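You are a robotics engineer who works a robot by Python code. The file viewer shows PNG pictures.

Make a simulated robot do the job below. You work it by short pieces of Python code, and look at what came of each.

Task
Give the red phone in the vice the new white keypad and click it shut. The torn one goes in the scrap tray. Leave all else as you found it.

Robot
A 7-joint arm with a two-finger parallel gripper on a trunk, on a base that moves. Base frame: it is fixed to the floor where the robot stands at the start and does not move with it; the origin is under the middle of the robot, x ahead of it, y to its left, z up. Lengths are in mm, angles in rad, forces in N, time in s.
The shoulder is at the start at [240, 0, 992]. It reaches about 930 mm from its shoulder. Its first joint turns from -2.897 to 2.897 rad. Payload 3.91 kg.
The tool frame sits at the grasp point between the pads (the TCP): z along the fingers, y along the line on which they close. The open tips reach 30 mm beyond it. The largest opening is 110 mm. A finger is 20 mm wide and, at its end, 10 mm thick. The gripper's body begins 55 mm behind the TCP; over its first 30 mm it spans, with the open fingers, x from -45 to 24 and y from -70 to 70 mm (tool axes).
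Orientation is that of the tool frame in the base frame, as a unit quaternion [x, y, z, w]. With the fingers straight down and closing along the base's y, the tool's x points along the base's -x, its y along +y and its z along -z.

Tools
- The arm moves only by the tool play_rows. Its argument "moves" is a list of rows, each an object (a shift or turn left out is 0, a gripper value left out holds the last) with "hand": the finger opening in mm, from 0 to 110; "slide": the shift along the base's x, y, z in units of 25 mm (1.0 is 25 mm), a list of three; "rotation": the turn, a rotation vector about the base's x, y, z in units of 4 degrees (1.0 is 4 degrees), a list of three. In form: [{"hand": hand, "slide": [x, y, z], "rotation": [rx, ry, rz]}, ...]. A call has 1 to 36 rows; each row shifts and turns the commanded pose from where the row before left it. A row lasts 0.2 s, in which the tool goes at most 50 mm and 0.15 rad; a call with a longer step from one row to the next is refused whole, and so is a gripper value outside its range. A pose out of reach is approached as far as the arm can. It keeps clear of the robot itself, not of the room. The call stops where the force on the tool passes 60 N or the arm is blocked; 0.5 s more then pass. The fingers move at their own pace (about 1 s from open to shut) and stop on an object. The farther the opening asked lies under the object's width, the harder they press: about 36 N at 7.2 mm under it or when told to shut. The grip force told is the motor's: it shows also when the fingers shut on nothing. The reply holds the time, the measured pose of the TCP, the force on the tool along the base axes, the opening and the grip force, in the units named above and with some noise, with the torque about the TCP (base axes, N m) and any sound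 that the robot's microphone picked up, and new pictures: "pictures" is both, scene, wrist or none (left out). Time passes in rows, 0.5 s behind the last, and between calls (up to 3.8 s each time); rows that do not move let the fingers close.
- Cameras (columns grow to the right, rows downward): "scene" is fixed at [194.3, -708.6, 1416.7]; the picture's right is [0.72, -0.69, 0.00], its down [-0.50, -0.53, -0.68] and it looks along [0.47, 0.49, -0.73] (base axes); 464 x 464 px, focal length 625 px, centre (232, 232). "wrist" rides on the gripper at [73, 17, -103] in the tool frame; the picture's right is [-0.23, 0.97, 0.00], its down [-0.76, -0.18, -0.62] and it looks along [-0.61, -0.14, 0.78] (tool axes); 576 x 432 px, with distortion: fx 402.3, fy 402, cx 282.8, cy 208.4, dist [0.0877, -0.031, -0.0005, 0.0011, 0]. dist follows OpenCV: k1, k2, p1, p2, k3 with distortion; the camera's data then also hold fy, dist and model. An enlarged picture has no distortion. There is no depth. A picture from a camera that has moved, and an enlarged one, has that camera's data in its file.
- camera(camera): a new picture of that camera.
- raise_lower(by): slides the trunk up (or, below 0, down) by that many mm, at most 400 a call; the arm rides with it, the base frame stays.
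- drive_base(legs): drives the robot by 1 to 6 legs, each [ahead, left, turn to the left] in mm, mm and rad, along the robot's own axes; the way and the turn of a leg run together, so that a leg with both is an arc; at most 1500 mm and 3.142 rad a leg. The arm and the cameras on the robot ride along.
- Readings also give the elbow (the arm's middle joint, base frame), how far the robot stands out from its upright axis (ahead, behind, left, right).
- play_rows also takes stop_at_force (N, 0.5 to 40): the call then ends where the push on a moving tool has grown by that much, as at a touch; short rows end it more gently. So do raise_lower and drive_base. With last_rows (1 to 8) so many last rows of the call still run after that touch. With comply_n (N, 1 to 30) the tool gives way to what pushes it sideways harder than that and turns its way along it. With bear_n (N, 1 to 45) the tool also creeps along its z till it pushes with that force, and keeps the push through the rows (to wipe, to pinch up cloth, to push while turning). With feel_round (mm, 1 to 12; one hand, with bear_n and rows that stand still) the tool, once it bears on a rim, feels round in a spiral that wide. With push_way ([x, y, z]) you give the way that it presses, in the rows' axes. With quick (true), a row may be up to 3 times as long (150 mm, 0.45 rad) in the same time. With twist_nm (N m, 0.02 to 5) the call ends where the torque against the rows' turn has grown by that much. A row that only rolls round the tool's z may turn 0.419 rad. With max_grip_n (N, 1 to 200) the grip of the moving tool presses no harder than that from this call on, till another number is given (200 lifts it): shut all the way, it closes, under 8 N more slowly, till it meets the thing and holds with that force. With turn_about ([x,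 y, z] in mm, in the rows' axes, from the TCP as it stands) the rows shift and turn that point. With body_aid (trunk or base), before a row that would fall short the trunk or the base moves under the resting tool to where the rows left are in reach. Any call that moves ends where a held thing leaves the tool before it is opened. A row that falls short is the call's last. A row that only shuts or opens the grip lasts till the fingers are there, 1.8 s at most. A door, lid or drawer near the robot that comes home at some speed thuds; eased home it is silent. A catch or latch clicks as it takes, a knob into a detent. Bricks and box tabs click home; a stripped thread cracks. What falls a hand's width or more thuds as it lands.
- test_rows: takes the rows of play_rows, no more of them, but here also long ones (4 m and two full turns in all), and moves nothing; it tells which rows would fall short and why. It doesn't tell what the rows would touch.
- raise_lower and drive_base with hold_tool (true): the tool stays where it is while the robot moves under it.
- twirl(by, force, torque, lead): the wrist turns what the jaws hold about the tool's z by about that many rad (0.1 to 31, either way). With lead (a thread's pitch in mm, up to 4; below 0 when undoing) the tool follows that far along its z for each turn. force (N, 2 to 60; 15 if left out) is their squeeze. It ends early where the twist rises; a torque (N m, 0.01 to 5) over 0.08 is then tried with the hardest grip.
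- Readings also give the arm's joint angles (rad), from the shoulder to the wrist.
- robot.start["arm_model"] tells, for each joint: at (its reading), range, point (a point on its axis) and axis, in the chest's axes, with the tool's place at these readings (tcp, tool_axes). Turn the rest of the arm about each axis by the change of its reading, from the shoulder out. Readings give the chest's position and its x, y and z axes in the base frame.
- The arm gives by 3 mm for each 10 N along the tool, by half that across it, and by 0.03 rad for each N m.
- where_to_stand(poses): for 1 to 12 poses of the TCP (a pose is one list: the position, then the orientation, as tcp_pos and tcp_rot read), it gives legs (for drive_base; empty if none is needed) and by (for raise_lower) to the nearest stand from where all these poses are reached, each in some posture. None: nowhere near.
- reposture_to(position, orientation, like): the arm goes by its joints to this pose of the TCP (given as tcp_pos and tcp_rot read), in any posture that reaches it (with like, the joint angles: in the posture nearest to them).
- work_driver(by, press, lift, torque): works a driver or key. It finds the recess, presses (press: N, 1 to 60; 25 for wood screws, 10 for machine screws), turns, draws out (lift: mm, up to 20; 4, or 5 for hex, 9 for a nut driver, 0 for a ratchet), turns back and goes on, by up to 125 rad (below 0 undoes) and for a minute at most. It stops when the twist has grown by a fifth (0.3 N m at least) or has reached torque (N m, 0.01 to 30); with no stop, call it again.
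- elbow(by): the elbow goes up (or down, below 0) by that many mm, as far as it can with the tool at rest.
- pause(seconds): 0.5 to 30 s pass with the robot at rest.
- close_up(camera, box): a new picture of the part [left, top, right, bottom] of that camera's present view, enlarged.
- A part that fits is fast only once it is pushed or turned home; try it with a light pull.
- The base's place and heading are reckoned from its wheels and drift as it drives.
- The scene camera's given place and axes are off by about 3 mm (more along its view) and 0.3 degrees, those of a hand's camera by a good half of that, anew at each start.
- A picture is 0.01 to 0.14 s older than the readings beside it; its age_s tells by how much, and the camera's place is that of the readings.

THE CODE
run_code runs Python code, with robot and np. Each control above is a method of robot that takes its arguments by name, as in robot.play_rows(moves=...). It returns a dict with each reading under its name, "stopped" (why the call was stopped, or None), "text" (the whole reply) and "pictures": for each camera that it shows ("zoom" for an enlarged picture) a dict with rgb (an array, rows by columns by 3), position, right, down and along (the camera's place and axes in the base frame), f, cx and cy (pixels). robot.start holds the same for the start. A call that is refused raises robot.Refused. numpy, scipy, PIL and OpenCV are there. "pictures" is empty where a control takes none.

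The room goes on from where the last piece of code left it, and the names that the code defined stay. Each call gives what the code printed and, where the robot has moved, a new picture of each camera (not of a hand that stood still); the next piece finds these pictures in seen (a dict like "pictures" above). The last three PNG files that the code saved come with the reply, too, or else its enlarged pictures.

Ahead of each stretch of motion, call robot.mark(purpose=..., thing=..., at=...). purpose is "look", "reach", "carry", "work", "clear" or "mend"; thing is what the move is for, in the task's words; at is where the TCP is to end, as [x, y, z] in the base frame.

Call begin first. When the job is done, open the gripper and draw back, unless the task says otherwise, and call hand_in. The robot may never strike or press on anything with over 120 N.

Request:
begin()

```text
The code runs in /workdir/runs/start0.
t: 0.0
tcp_pos: [460.9, -256.2, 1070.8]
tcp_rot: [0.0, 1.0, 0.0, 0.001]
force: [-0.9, -0.4, 1.0]
ft_torque: [0.0, 0.0, 0.0]
grip_width: 109.8
gripper_force: 0.1
joint angles: [-0.279, 1.941, 0.962, 2.021, 0.941, 1.901, 1.175]
elbow: [565.1, 64.5, 1143.0]
trunk travel left (down, up): [-507.0, 176.0]
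robot x, y, heading: [0.7, -0.4, 0.003]
stands out: [639.0, 340.0, 340.0, 340.0]
chest position: [140.0, -0.5, 991.8]
chest axes: [[1.0, 0.0, 0.0], [0.0, 1.0, 0.0], [0.0, 0.0, 1.0]]
at 0 s; pictures: scene, wrist
```

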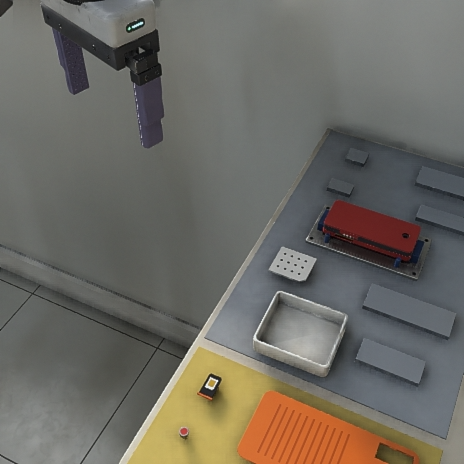

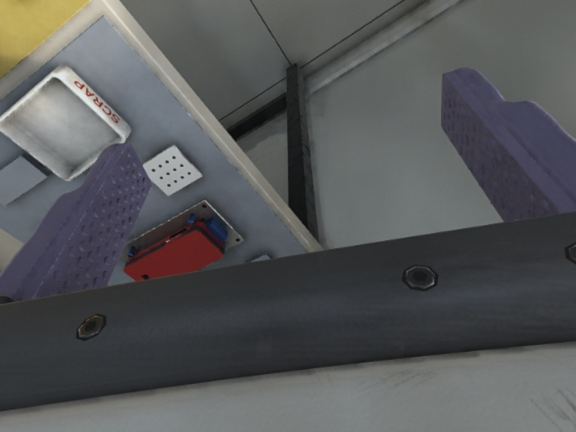

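```python
print(robot.start.keys())
print(robot.start['arm_model'])
from PIL import Image
def save(p,name,s=1):
    im=Image.fromarray(np.asarray(p['rgb']).astype(np.uint8))
    if s!=1: im=im.resize((int(im.width*s),int(im.height*s)),Image.LANCZOS)
    im.save(name)
r=robot.close_up(camera='scene',box=[295,170,445,320])
print(r['text']); z1=r['pictures']['zoom']; print({k:v for k,v in z1.items() if k!='rgb'}, z1['rgb'].shape)
save(z1,'z1.png',2)
r=robot.close_up(camera='scene',box=[255,225,335,305])
z2=r['pictures']['zoom']; save(z2,'z2.png',2)
r=robot.close_up(camera='wrist',box=[100,130,280,290])
z3=r['pictures']['zoom']; save(z3,'z3.png',2)
print({k:v for k,v in robot.start['pictures']['wrist'].items() if k!='rgb'})
```

```text
dict_keys(['stopped', 'text', 't', 'tcp_pos', 'tcp_rot', 'force', 'ft_torque', 'grip_width', 'gripper_force', 'joint angles', 'elbow', 'trunk travel left (down, up)', 'robot x, y, heading', 'stands out', 'chest position', 'chest axes', 'pictures', 'arm_model'])
{'at': [-0.27943, 1.93993, 0.9615, 2.02039, 0.94126, 1.90049, 1.17496], 'range': [[-2.86234, 2.86234], [-1.15192, 2.16421], [-2.56563, 2.56563], [0.03491, 2.56563], [-2.86234, 2.86234], [-2.00713, 2.00713], [-3.00197, 3.00197]], 'point': [[100.0, 0.0, 100.0], [100.0, 0.0, 0.0], [196.8, 27.8, 39.0], [423.7, 62.8, 148.7], [410.6, -42.6, 205.7], [321.3, -256.3, 285.0], [321.3, -256.3, 215.0]], 'axis': [[0.0, 0.0, -1.0], [0.2758, -0.9612, 0.0], [0.8965, 0.2572, 0.3609], [0.4423, -0.4685, -0.7648], [-0.3647, -0.873, 0.3239], [0.9227, -0.3854, -0.0001], [-0.0001, 0.0, -1.0]], 'slides': [False, False, False, False, False, False, False], 'tcp': [321.3, -256.3, 80.0], 'tool_axes': [[-1.0, -0.0001, 0.0001], [-0.0001, 1.0, 0.0], [-0.0001, 0.0, -1.0]]}
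3.09 times; it has an f, cx and cy of its own
{'position': array([ 194.3, -708.6, 1416.7]), 'right': array([ 0.7232, -0.6906,  0.    ]), 'down': array([-0.5043, -0.5281, -0.6832]), 'along': array([ 0.4719,  0.4941, -0.7302]), 'f': 1934.4, 'cx': -194.9, 'cy': 191.8, 'age_s': 0.046} (464, 464, 3)
{'position': array([ 388. , -238.7, 1174.5]), 'right': array([0.2263, 0.9741, 0.0021]), 'down': array([ 0.7612, -0.1782,  0.6235]), 'along': array([ 0.6078, -0.1395, -0.7818]), 'f': 402.3, 'cx': 282.8, 'cy': 208.4, 'fy': 402.0, 'dist': array([ 0.0877, -0.031 , -0.0005,  0.0011,  0.    ]), 'model': 'radial', 'age_s': 0.043}
at 0 s; pictures: z1.png, z2.png, z3.png
```

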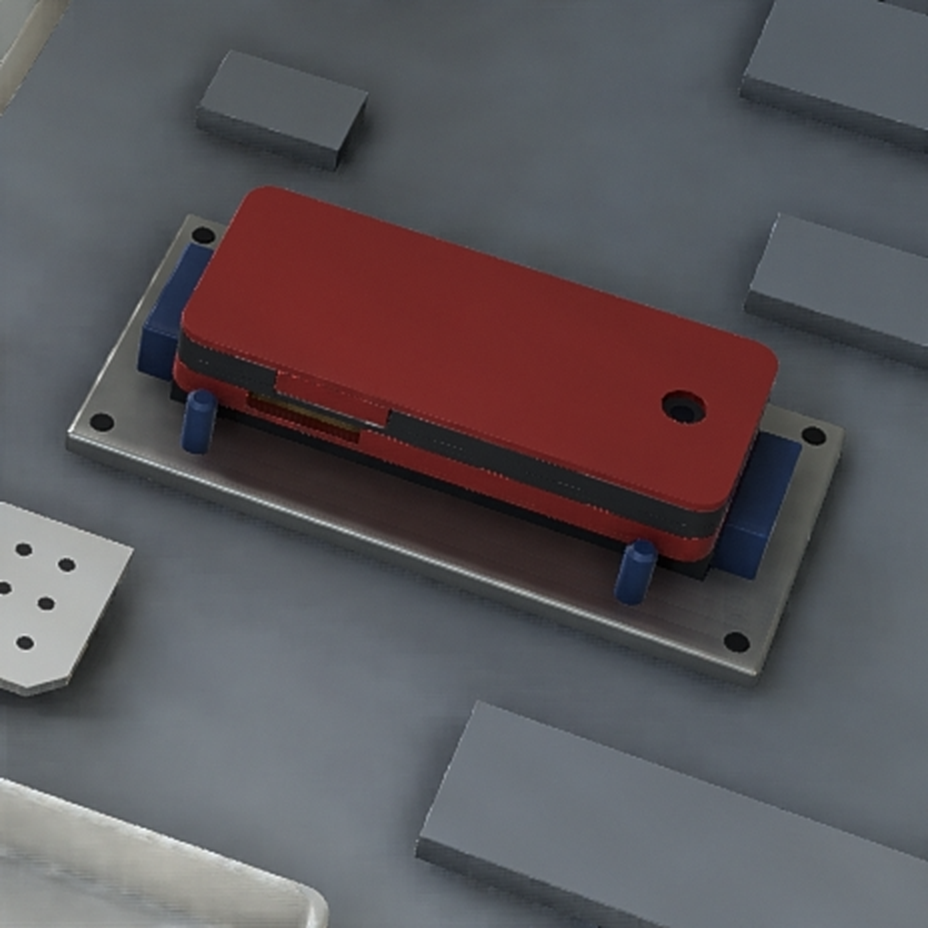

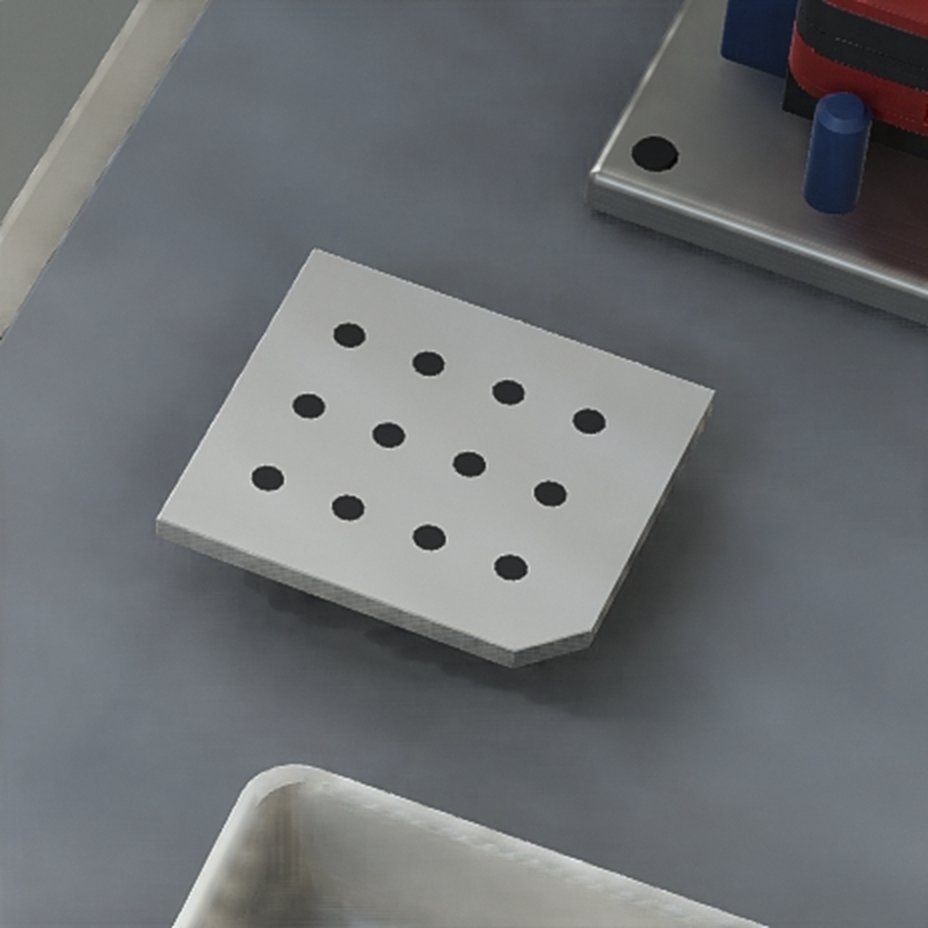

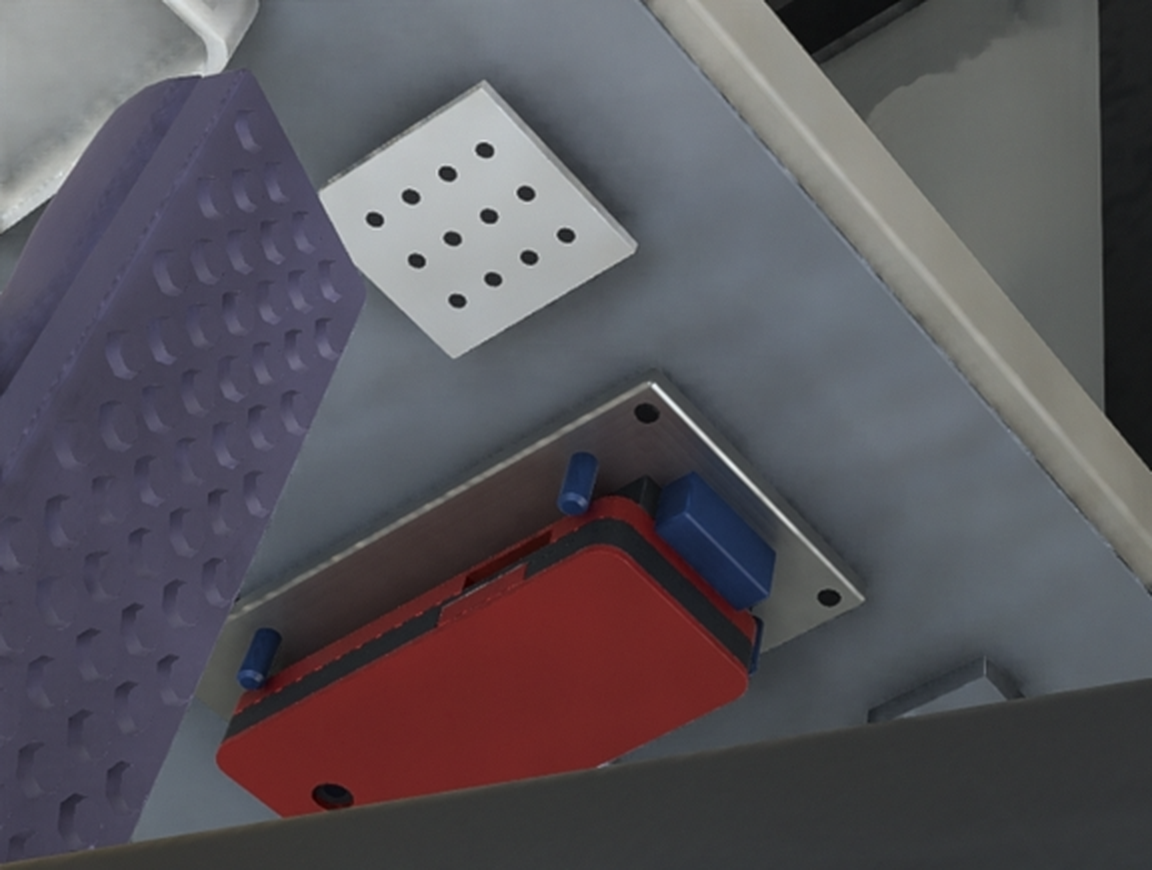

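```python
def cu(cam,box,name,s=2):
    r=robot.close_up(camera=cam,box=box); z=r['pictures']['zoom']; save(z,name,s); return z
za=cu('scene',[308,190,378,260],'a.png')
zb=cu('scene',[368,210,438,280],'b.png')
zc=cu('scene',[150,250,464,464],'c.png')
print(za['rgb'].shape,zc['rgb'].shape)
```

```text
(464, 464, 3) (464, 464, 3)
at 0 s; pictures: a.png, b.png, c.png
```

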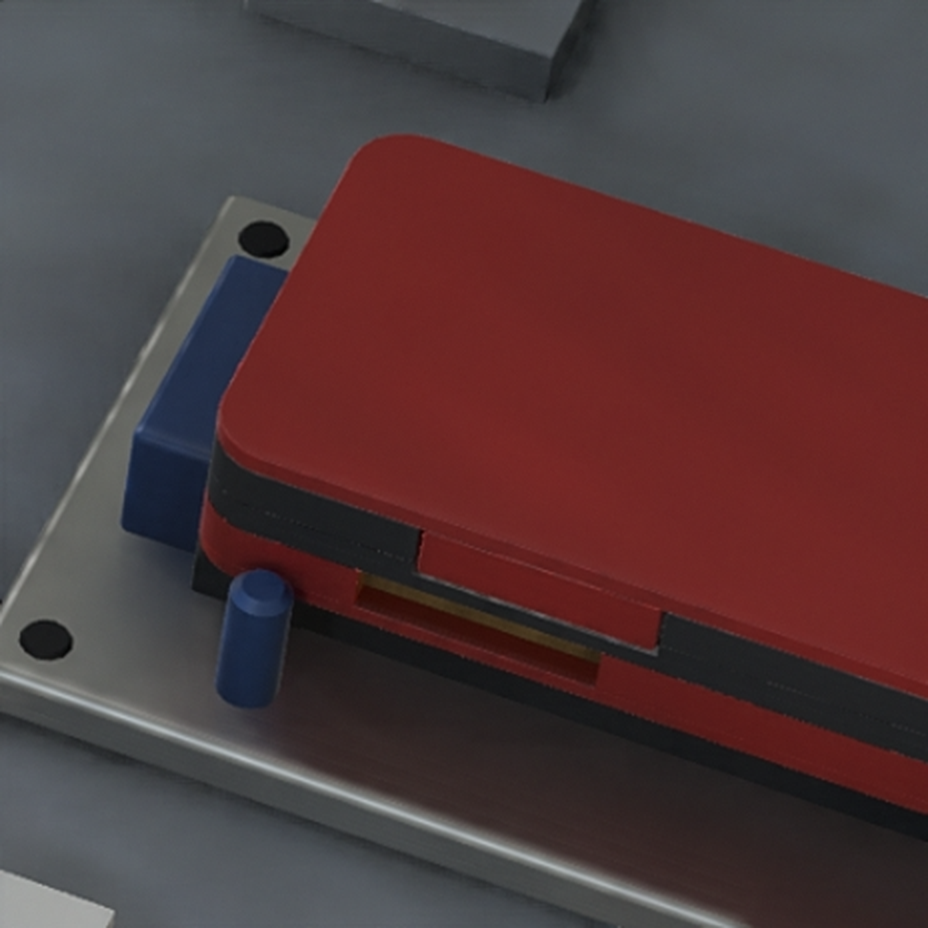

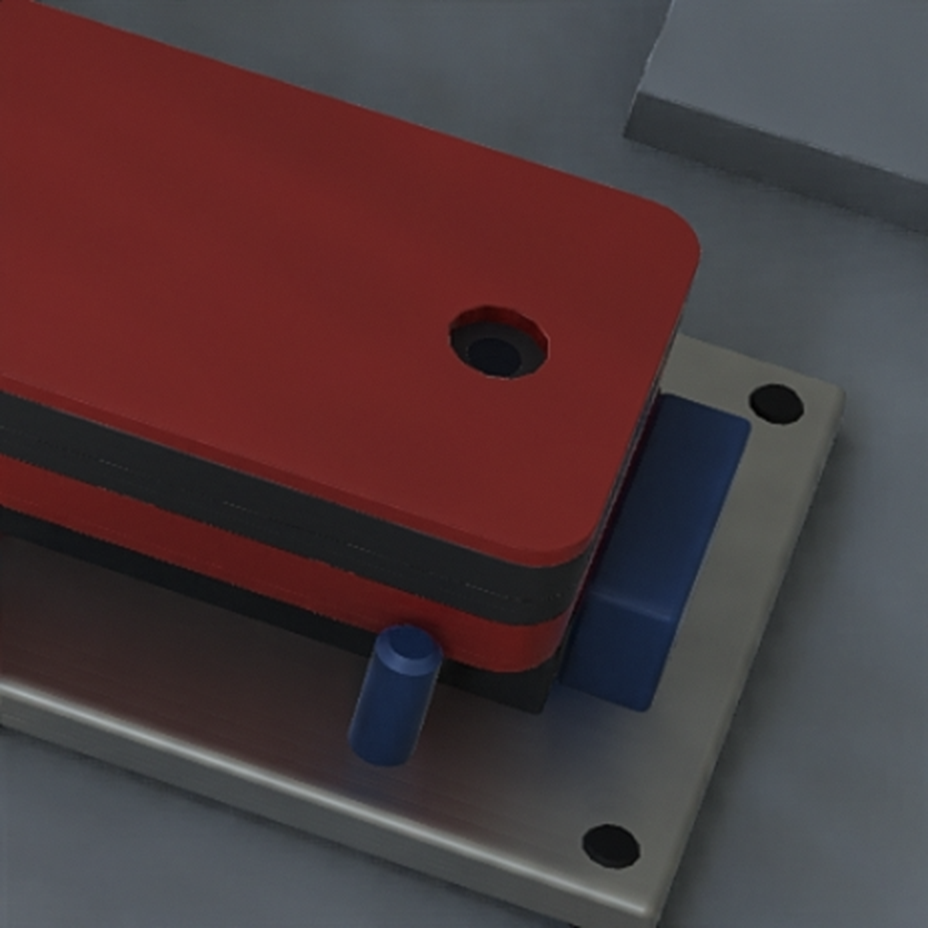

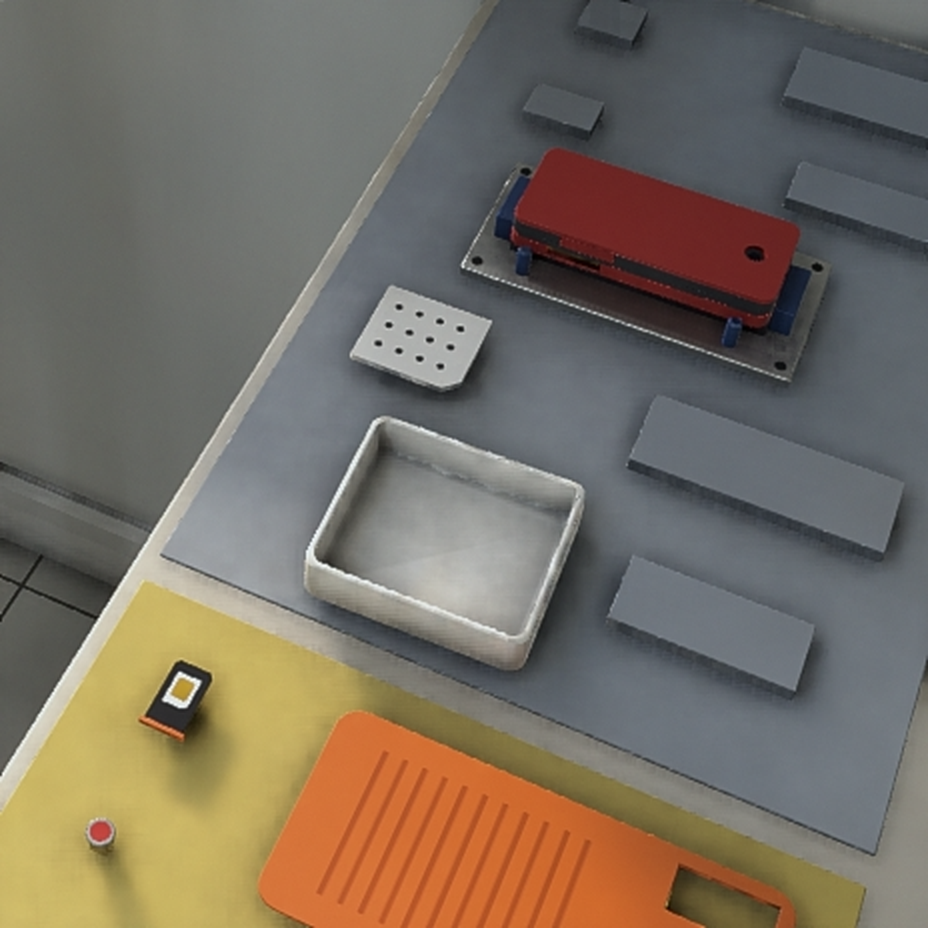

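```python
import cv2
from scipy.spatial.transform import Rotation as Rot
np.set_printoptions(precision=2,suppress=True,linewidth=160)
def ray(p,u,v,s=1):
    # pixel coords in picture scaled by s
    u=(u+0.5)/s-0.5 if s!=1 else u; v=(v+0.5)/s-0.5 if s!=1 else v
    f=p['f']; fy=p.get('fy',f)
    if p.get('dist') is not None:
        K=np.array([[f,0,p['cx']],[0,fy,p['cy']],[0,0,1.]])
        x,y=cv2.undistortPoints(np.array([[[u+PO,v+PO]]],float),K,np.array(p['dist'],float))[0,0]
    else: x=(u+PO-p['cx'])/f; y=(v+PO-p['cy'])/fy
    d=np.array(p['along'])+x*np.array(p['right'])+y*np.array(p['down'])
    return np.array(p['position'],float),d/np.linalg.norm(d)
PO=0.5
def tri(*rs):
    A=np.zeros((3,3));b=np.zeros(3)
    for o,d in rs:
        M=np.eye(3)-np.outer(d,d);A+=M;b+=M@o
    X=np.linalg.solve(A,b)
    return X,[float(np.round(np.linalg.norm(np.cross(X-o,d)),2)) for o,d in rs]
def onz(r,z):
    o,d=r; return o+d*(z-o[2])/d[2]
def proj(p,X,s=1):
    X=np.atleast_2d(X)-np.array(p['position'])
    x=X@np.array(p['right']);y=X@np.array(p['down']);z=X@np.array(p['along'])
    x=x/z;y=y/z
    if p.get('dist') is not None:
        k1,k2,p1,p2,k3=p['dist'];r2=x*x+y*y;c=1+k1*r2+k2*r2**2+k3*r2**3
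        x,y=x*c+2*p1*x*y+p2*(r2+2*x*x),y*c+p1*(r2+2*y*y)+2*p2*x*y
    u=p['f']*x+p['cx']-PO;v=p.get('fy',p['f'])*y+p['cy']-PO
    return np.stack([(u+.5)*s-.5,(v+.5)*s-.5],1)
sd=[(349,335),(428,363),(508,392),(589,421),(309,406),(388,435),(469,464),(550,493),(267,478),(347,507),(429,537),(511,567)]
wd=[(566,235),(529,257),(493,279),(457,300),(526,193),(489,216),(452,238),(416,261),(485,150),(447,174),(411,197),(374,219)]
KD=[]
for a,b in zip(sd,wd):
    X,e=tri(ray(z2,*a,2),ray(z3,*b,2));KD.append(X);print(X,e)
for n,a,b in [('k1',(316,249),(637,247)),('k2',(157,518),(483,86)),('k3',(715,391),(454,358))]:
    print(n,tri(ray(z2,*a,2),ray(z3,*b,2)))
for n,a,b in [('h1',(101,422),(647,412)),('h2',(203,235),(829,597)),('cam',(684,406),(332,797)),('pin1',(201,397),(573,508)),('pin2',(642,547),(250,682))]:
    print(n,tri(ray(z1,*a,2),ray(z3,*b,2)))
zd=cu('scene',[314,120,464,270],'a.png')
ze=cu('wrist',[0,0,288,216],'b.png')
zf=cu('wrist',[160,200,240,260],'c.png')
```

```text
[ 593.24 -384.07  828.68] [2.59, 2.59]
[ 596.3  -392.71  828.83] [2.62, 2.62]
[ 599.5  -401.35  828.8 ] [2.6, 2.6]
[ 602.61 -410.05  828.81] [2.67, 2.67]
[ 582.78 -387.92  828.68] [2.64, 2.64]
[ 585.87 -396.54  828.79] [2.59, 2.59]
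[ 588.94 -405.25  828.89] [2.67, 2.67]
[ 592.11 -413.91  829.06] [2.61, 2.61]
[ 572.26 -391.7   828.77] [2.64, 2.64]
[ 575.29 -400.4   829.07] [2.6, 2.6]
[ 578.59 -409.04  828.9 ] [2.63, 2.63]
[ 581.59 -417.77  829.02] [2.72, 2.72]
k1 (array([ 600.1 , -372.54,  827.42]), [2.99, 2.99])
k2 (array([ 560.1 , -387.15,  828.22]), [2.81, 2.81])
k3 (array([ 615.77, -416.37,  828.41]), [2.63, 2.63])
h1 (array([ 641.17, -386.19,  822.89]), [2.57, 2.57])
h2 (array([ 699.06, -365.03,  822.79]), [2.4, 2.4])
cam (array([ 707.28, -478.71,  850.6 ]), [2.5, 2.5])
pin1 (array([ 650.81, -403.38,  837.05]), [2.24, 2.24])
pin2 (array([ 681.97, -489.9 ,  837.38]), [2.59, 2.59])
at 0 s; pictures: a.png, b.png, c.png
```

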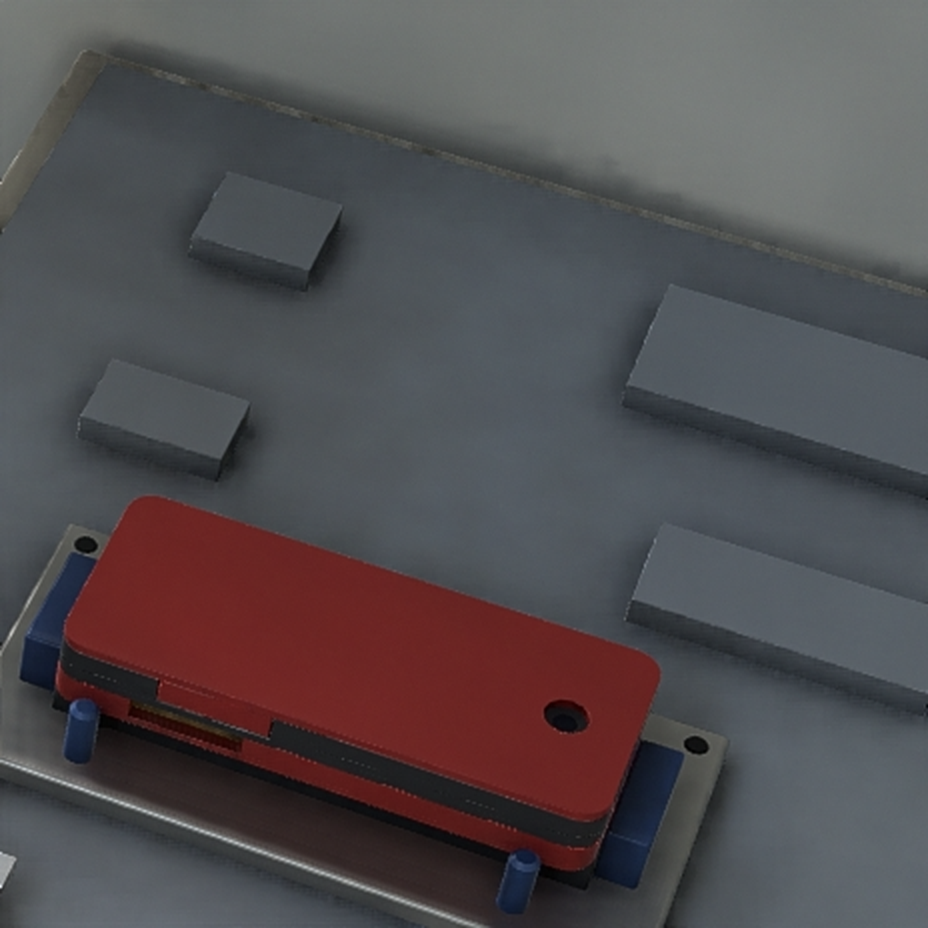

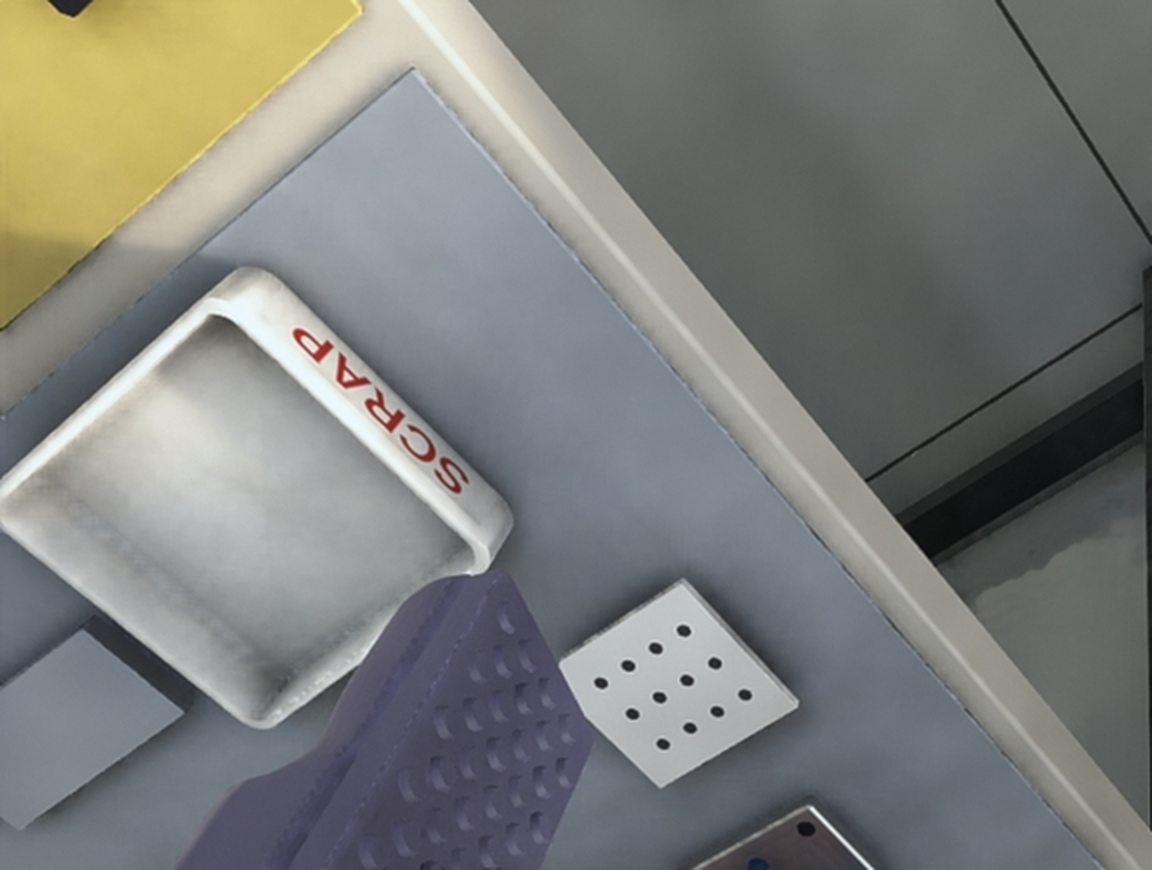

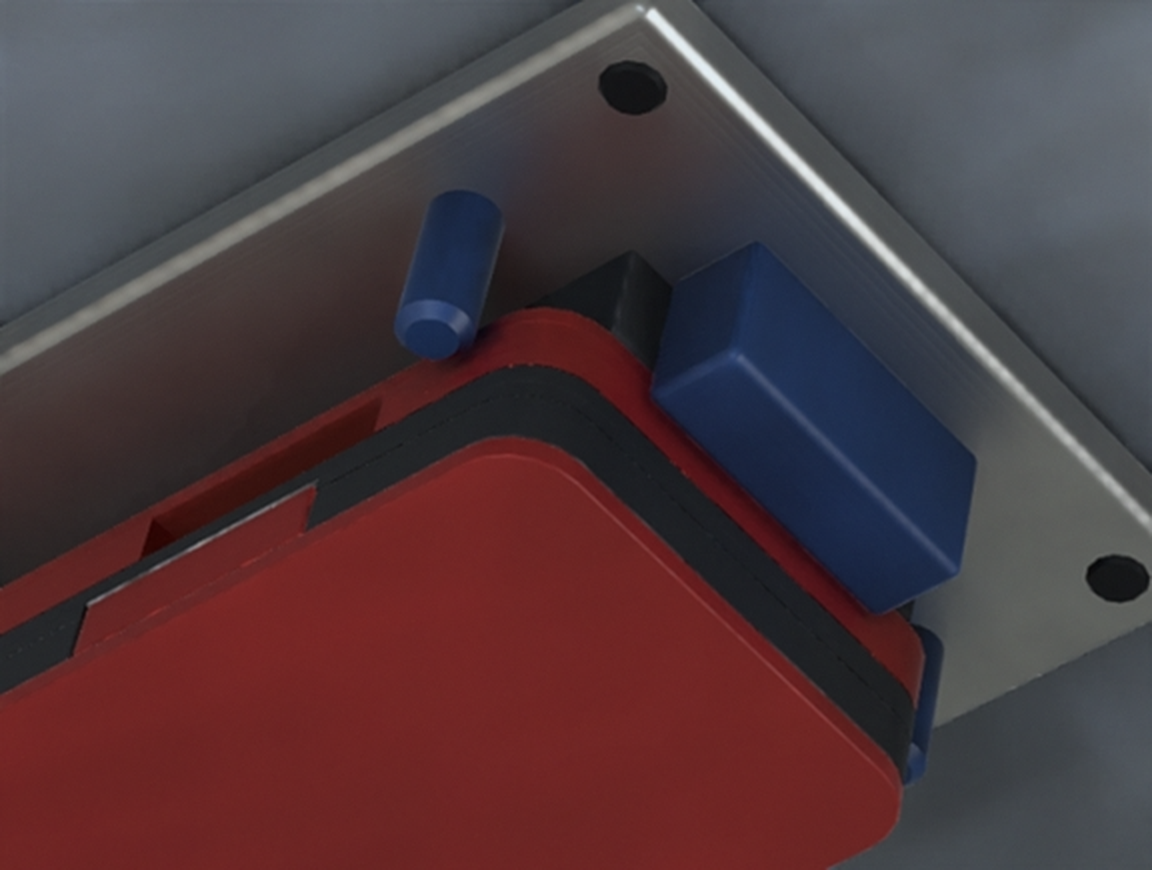

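```python
zg=cu('scene',[40,20,180,160],'a.png')
zh=cu('wrist',[0,120,240,300],'b.png')
zi=cu('wrist',[336,55,576,235],'c.png')
th=np.arctan2(*(KD[0]+KD[1]+KD[2]+KD[3]-KD[8]-KD[9]-KD[10]-KD[11])[[1,0]]);print(np.degrees(th))
for n,px in [('c1',(181,340)),('c2',(255,180)),('c3',(787,350)),('c4',(720,510))]:
    print(n,onz(ray(z1,*px,2),850.6))
```

```text
20.11626075013456
c1 [ 652.07 -396.79  850.6 ]
c2 [ 698.98 -377.07  850.6 ]
c3 [ 738.47 -483.16  850.6 ]
c4 [ 692.93 -499.05  850.6 ]
at 0 s; pictures: a.png, b.png, c.png
```

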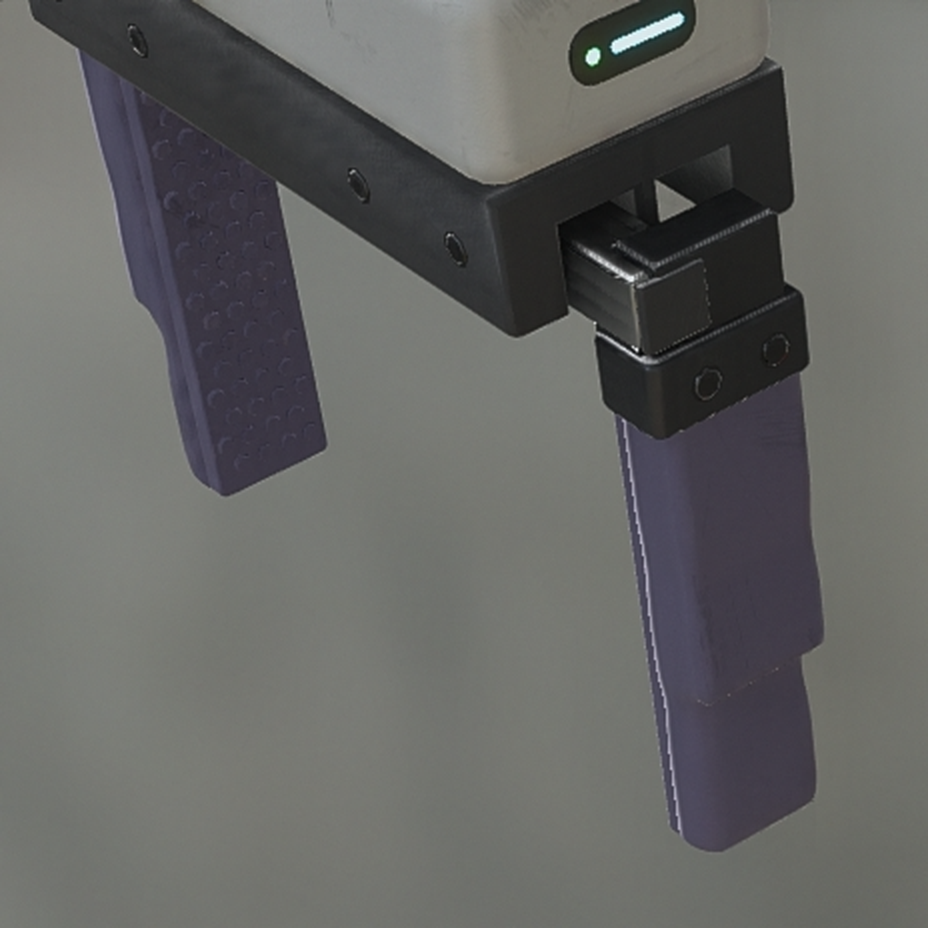

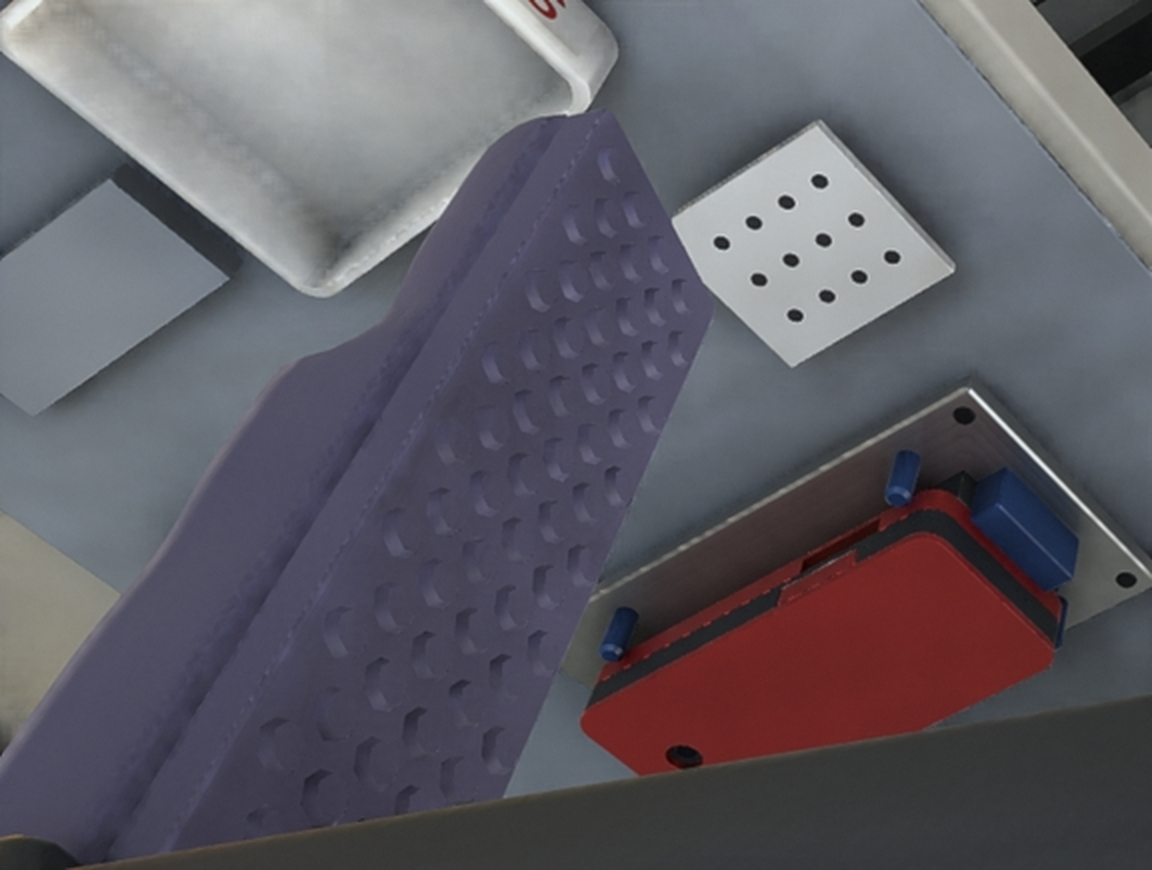

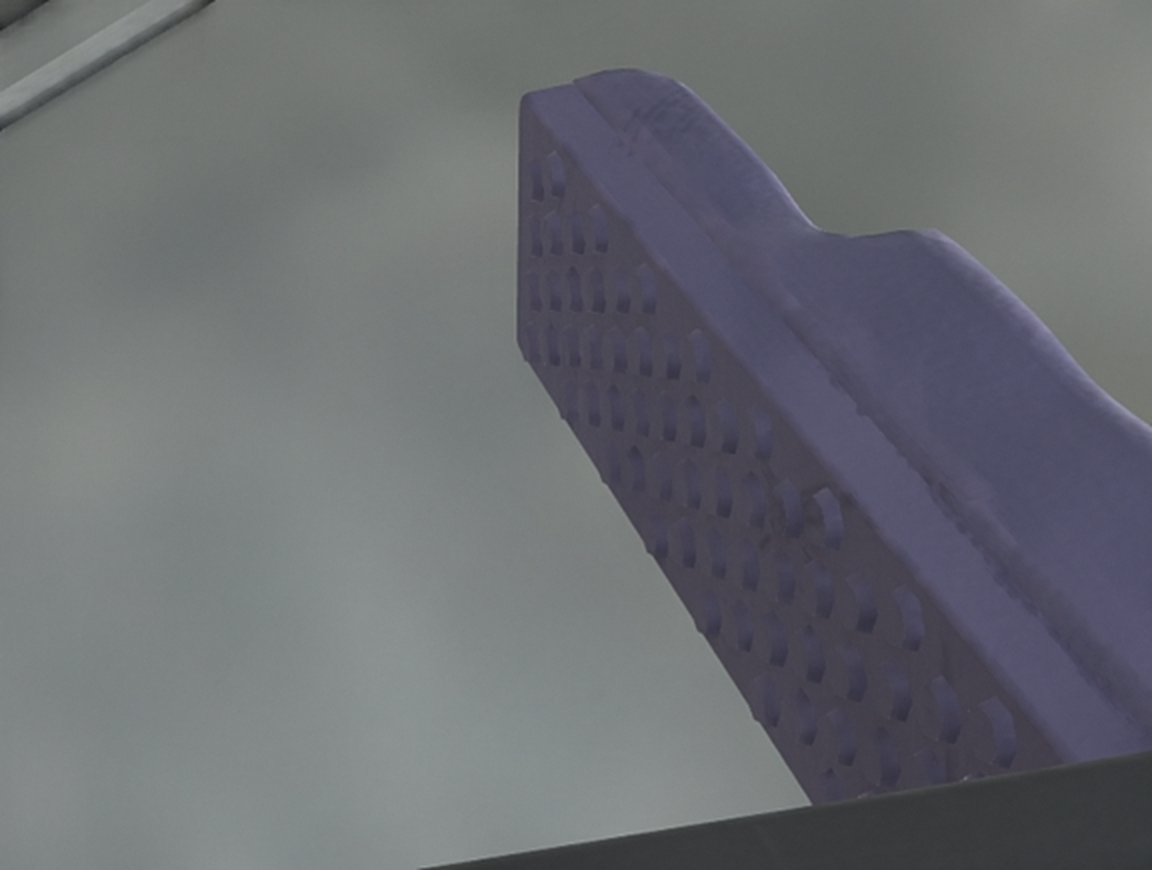

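```python
S0=robot.start
def pose(r): return np.array(r['tcp_pos'],float),Rot.from_quat(r['tcp_rot'])
p0,R0=pose(S0)
def onplane(r,P,n):
    o,d=r; return o+d*((P-o)@n)/(d@n)
ey=R0.apply([0,1,0])
for z,px,sg in [(zh,(605,108),-1),(zh,(716,308),-1),(zi,(521,92),1),(zi,(518,350),1),(zg,(224,498),1),(zg,(329,447),1),(zg,(668,828),-1)]:
    X=onplane(ray(z,*px,2),p0+sg*55*ey,ey); print(R0.inv().apply(X-p0))
TH=np.radians(19.9)
U=np.array([np.cos(TH),np.sin(TH),0]);V=np.array([np.sin(TH),-np.cos(TH),0]);Z=np.array([0,0,1.])
O=np.array([695.5,-439,0])
def uv(X): X=np.asarray(X)-O; return np.array([X@U,X@V,X[2]])
def W(u,v,z): return O+u*U+v*V+z*Z
for n,pts,z in [('padA',[(657,397),(904,481),(884,552),(627,459)],826),('padB',[(635,557),(814,623),(796,689),(609,616)],826),('tray',[(378,413),(588,485),(527,645),(304,558)],842)]:
    for px in pts: X=onz(ray(zc,*px,2),z);print(n,X,uv(X))
def Rtool(yaw): # tool y at angle yaw from base x, fingers down
    y=np.array([np.cos(yaw),np.sin(yaw),0]);z=-Z;x=np.cross(y,z);return Rot.from_matrix(np.stack([x,y,z],1))
RG=Rtool(TH);print(RG.as_quat())
def row(dp,dr,h=None):
    d={'slide':(np.asarray(dp)/25).tolist(),'rotation':(np.degrees(dr)/4).tolist()}
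    if h is not None:d['hand']=float(h)
    return d
pts=[W(0,0,940),W(0,0,871),W(0,0,920),W(-75,70,920),W(-75,70,855),W(-150,20,900),W(-90,-72,852)]
rows=[row(pts[0]-p0,(RG*R0.inv()).as_rotvec())]+[row(b-a,np.zeros(3)) for a,b in zip(pts,pts[1:])]
print(robot.test_rows(moves=rows)['text'])
```

```text
[ 12.74 -55.    30.07]
[ -7.2  -55.    30.86]
[16.87 55.   20.52]
[-1.91 55.   20.64]
[ 8.28 55.   29.84]
[-11.49  55.    29.7 ]
[  6.97 -55.    31.82]
padA [ 638.34 -487.57  826.  ] [-70.28  26.22 826.  ]
padA [ 674.7  -579.88  826.  ] [-67.51 125.39 826.  ]
padA [ 640.76 -592.84  826.  ] [-103.83  126.02  826.  ]
padA [ 604.9  -498.57  826.  ] [-105.47   25.17  826.  ]
padB [ 570.86 -529.18  826.  ] [-147.89   42.37  826.  ]
padB [ 595.6  -592.35  826.  ] [-146.13  110.19  826.  ]
padB [ 568.14 -603.52  826.  ] [-175.75  111.34  826.  ]
padB [ 543.53 -538.54  826.  ] [-176.77   41.87  826.  ]
tray [ 540.86 -422.97  842.  ] [-139.95  -67.71  842.  ]
tray [ 573.43 -501.64  842.  ] [-136.1    17.35  842.  ]
tray [ 503.79 -530.55  842.  ] [-211.43   20.83  842.  ]
tray [ 472.44 -450.39  842.  ] [-213.62  -65.21  842.  ]
[ 0.57  0.82  0.   -0.  ]
would fall short: row 1, 2, 3 (row 1: joint 7 at its end (1 is at the shoulder); short by 5.0 mm and 0.017 rad; another posture of the arm reaches the last pose; with body_aid the robot looks for a place from which the rows are in reach)
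at 0 s; pictures: scene, wrist
```

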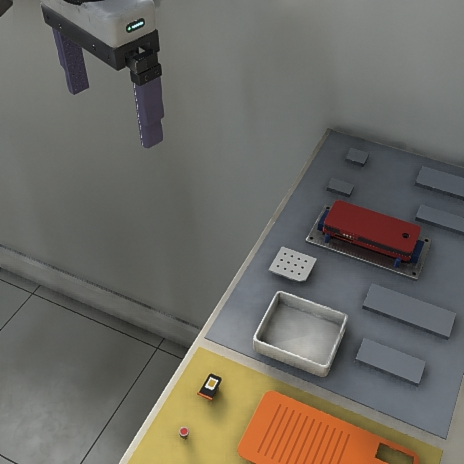

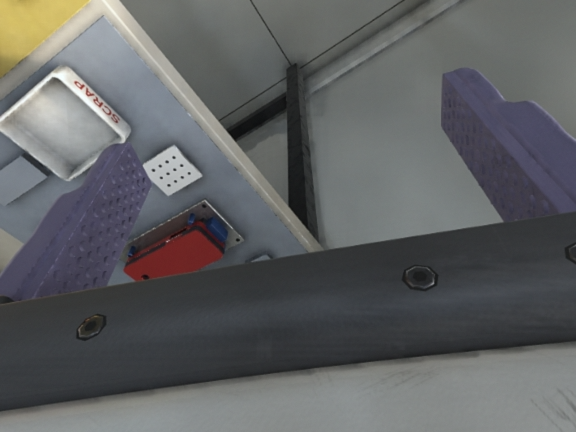

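```python
RG=Rtool(TH+np.pi)
rows=[row(pts[0]-p0,(RG*R0.inv()).as_rotvec())]+[row(b-a,np.zeros(3)) for a,b in zip(pts,pts[1:])]
print(rows[0]);t=robot.test_rows(moves=rows);print(t['text'],t.keys())
for px in [(85,50),(927,287)]:
    print(uv(onz(ray(zd,*px,2),818)))
print(uv(S0['elbow']),uv([240,0,992]))
for n,pts_,z in [('padC',[(661,524),(626,599)],826),('padD',[(669,286),(623,385)],826),('padE',[(113,360),(249,399),(219,458),(79,417)],826)]:
    for px in pts_: X=onz(ray(zd,*px,2),z);print(n,X,uv(X))
zj=cu('wrist',[0,0,576,432],'a.png')
```

```text
{'slide': [9.384, -7.312, -5.231999999999998], 'rotation': [-0.02747498955045551, 0.019273948531908235, 27.474989550455504]}
every row is in reach dict_keys(['stopped', 'text', 'every row is in reach', 'pictures'])
[ 202.59 -131.33  818.  ]
[205.55  77.55 818.  ]
[  48.77 -517.82 1143.  ] [-278.87 -567.83  992.  ]
padC [ 795.06 -448.48  826.  ] [ 90.38  42.8  826.  ]
padC [ 770.4  -456.61  826.  ] [ 64.43  42.05 826.  ]
padD [ 862.58 -404.01  826.  ] [169.01  23.97 826.  ]
padD [ 826.5  -416.52  826.  ] [130.83  23.46 826.  ]
padE [ 749.66 -331.52  826.  ] [ 87.51 -82.63 826.  ]
padE [ 761.73 -361.12  826.  ] [ 88.78 -50.69 826.  ]
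padE [ 741.74 -368.69  826.  ] [ 67.41 -50.37 826.  ]
padE [ 729.51 -338.57  826.  ] [ 66.16 -82.86 826.  ]
at 0 s; pictures: scene, wrist, a.png
```

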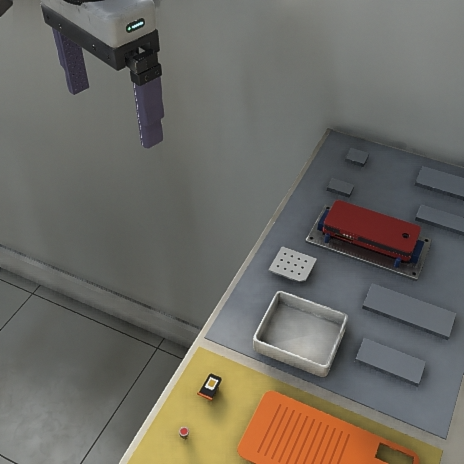

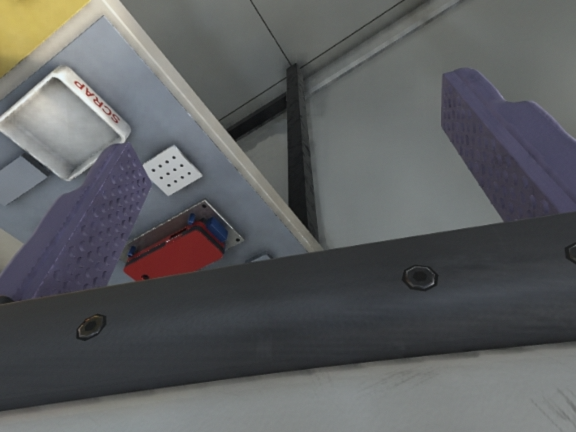

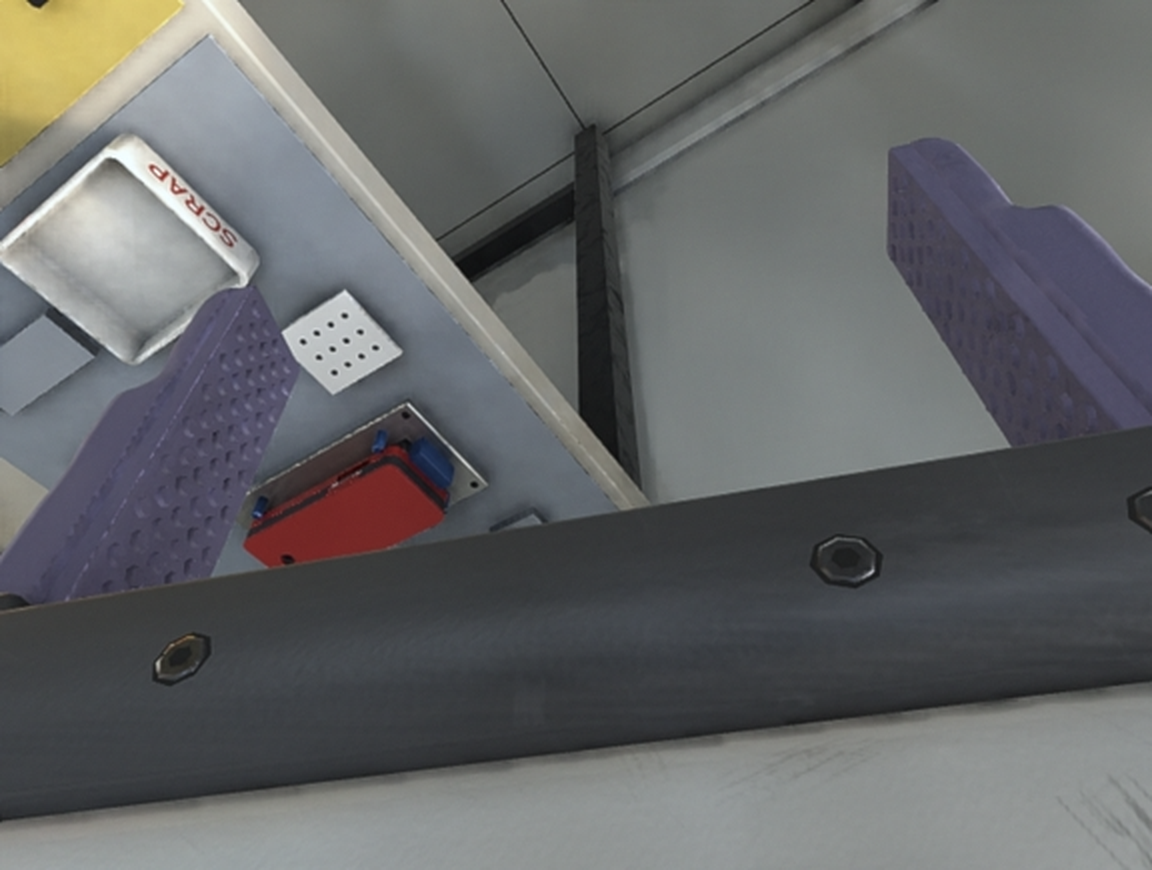

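```python
cur=S0
LOG=[]
def rep(r):
    global cur
    cur=r;LOG.append(r)
    p,R=pose(r)
    print('t',r['t'],'uvz',uv(p),'rot err deg',np.degrees((R*RG.inv()).as_rotvec()),'F',r['force'],'T',r['ft_torque'],'w',r['grip_width'],r['gripper_force'],'stop',r['stopped'])
    ex=[k for k in r if k not in S0]
    for k in ex: print('  ',k,r[k])
    return r
def ease(n):
    t=np.arange(n+1)/n; return 0.5-0.5*np.cos(np.pi*t)
def bez(P,t):
    P=[np.asarray(p,float) for p in P]
    while len(P)>1: P=[a*(1-t)+b*t for a,b in zip(P,P[1:])]
    return P[0]
def path_rows(P,Ra,Rb,n,h0=None,h1=None):
    ts=np.linspace(0,1,400);C=np.array([bez(P,t) for t in ts]);s=np.r_[0,np.cumsum(np.linalg.norm(np.diff(C,axis=0),axis=1))]
    e=ease(n);Q=np.stack([np.interp(e*s[-1],s,C[:,i]) for i in range(3)],1)
    rv=(Rb*Ra.inv()).as_rotvec()
    return [row(Q[i+1]-Q[i],rv*(e[i+1]-e[i]),h1) for i in range(n)]
tgt=W(0,3,960)
rows=path_rows([p0,W(0,3,1040),tgt],R0,RG,21,h1=72)
print(robot.test_rows(moves=rows)['text'])
robot.mark(purpose='reach',thing='red phone body',at=W(0,3,872).tolist())
r=rep(robot.play_rows(moves=rows,pictures='both'));print(r['text'])
cmd=tgt.copy()
V1=r
```

```text
every row is in reach
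t 4.5 uvz [  0.46   3.14 959.6 ] rot err deg [-0.23 -0.12 -0.11] F [0.2, -0.8, 0.4] T [0.01, -0.02, -0.01] w 71.8 0.0 stop None
   joints allow a turn about the tool's z of [2.967, -2.967]
t: 4.5
tcp_pos: [697.0, -441.8, 959.6]
tcp_rot: [0.818, -0.575, 0.002, 0.001]
force: [0.2, -0.8, 0.4]
ft_torque: [0.01, -0.02, -0.01]
grip_width: 71.8
gripper_force: 0.0
joint angles: [0.225, 1.915, 1.63, 1.047, 1.243, 1.688, -0.056]
elbow: [564.9, -109.9, 1113.4]
joints allow a turn about the tool's z of: [2.967, -2.967]
trunk travel left (down, up): [-507.0, 176.0]
robot x, y, heading: [0.7, -0.4, 0.003]
stands out: [758.0, 340.0, 340.0, 541.0]
chest position: [140.3, -0.0, 990.7]
chest axes: [[1.0, 0.0, 0.0], [0.0, 1.0, 0.0], [0.0, 0.0, 1.0]]
at 5 s; pictures: scene, wrist
```

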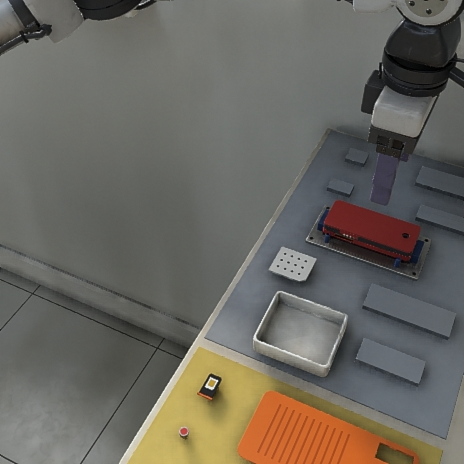

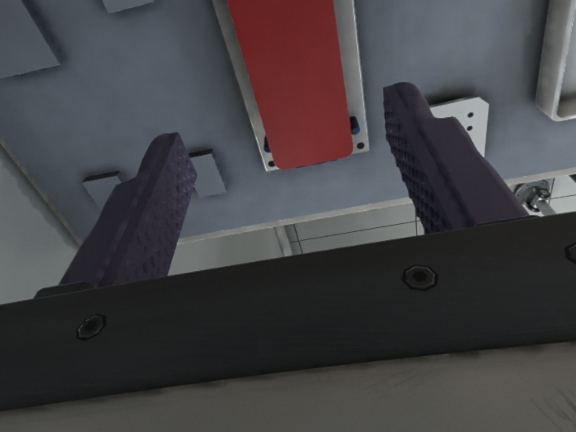

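```python
w1=seen['wrist'];s1=seen['scene']
w1a=cu('wrist',[190,0,430,180],'a.png')
w1b=cu('wrist',[370,60,530,180],'b.png')
w1c=cu('wrist',[75,110,235,230],'c.png')
print({k:v for k,v in w1a.items() if k!='rgb'})
```

```text
{'position': array([ 705.4, -514.1, 1062.6]), 'right': array([-0.99, -0.12, -0.  ]), 'down': array([-0.09,  0.78,  0.62]), 'along': array([-0.07,  0.62, -0.78]), 'f': 974.6, 'cx': 223.8, 'cy': 498.7, 'age_s': 0.045}
at 5 s; pictures: a.png, b.png, c.png
```

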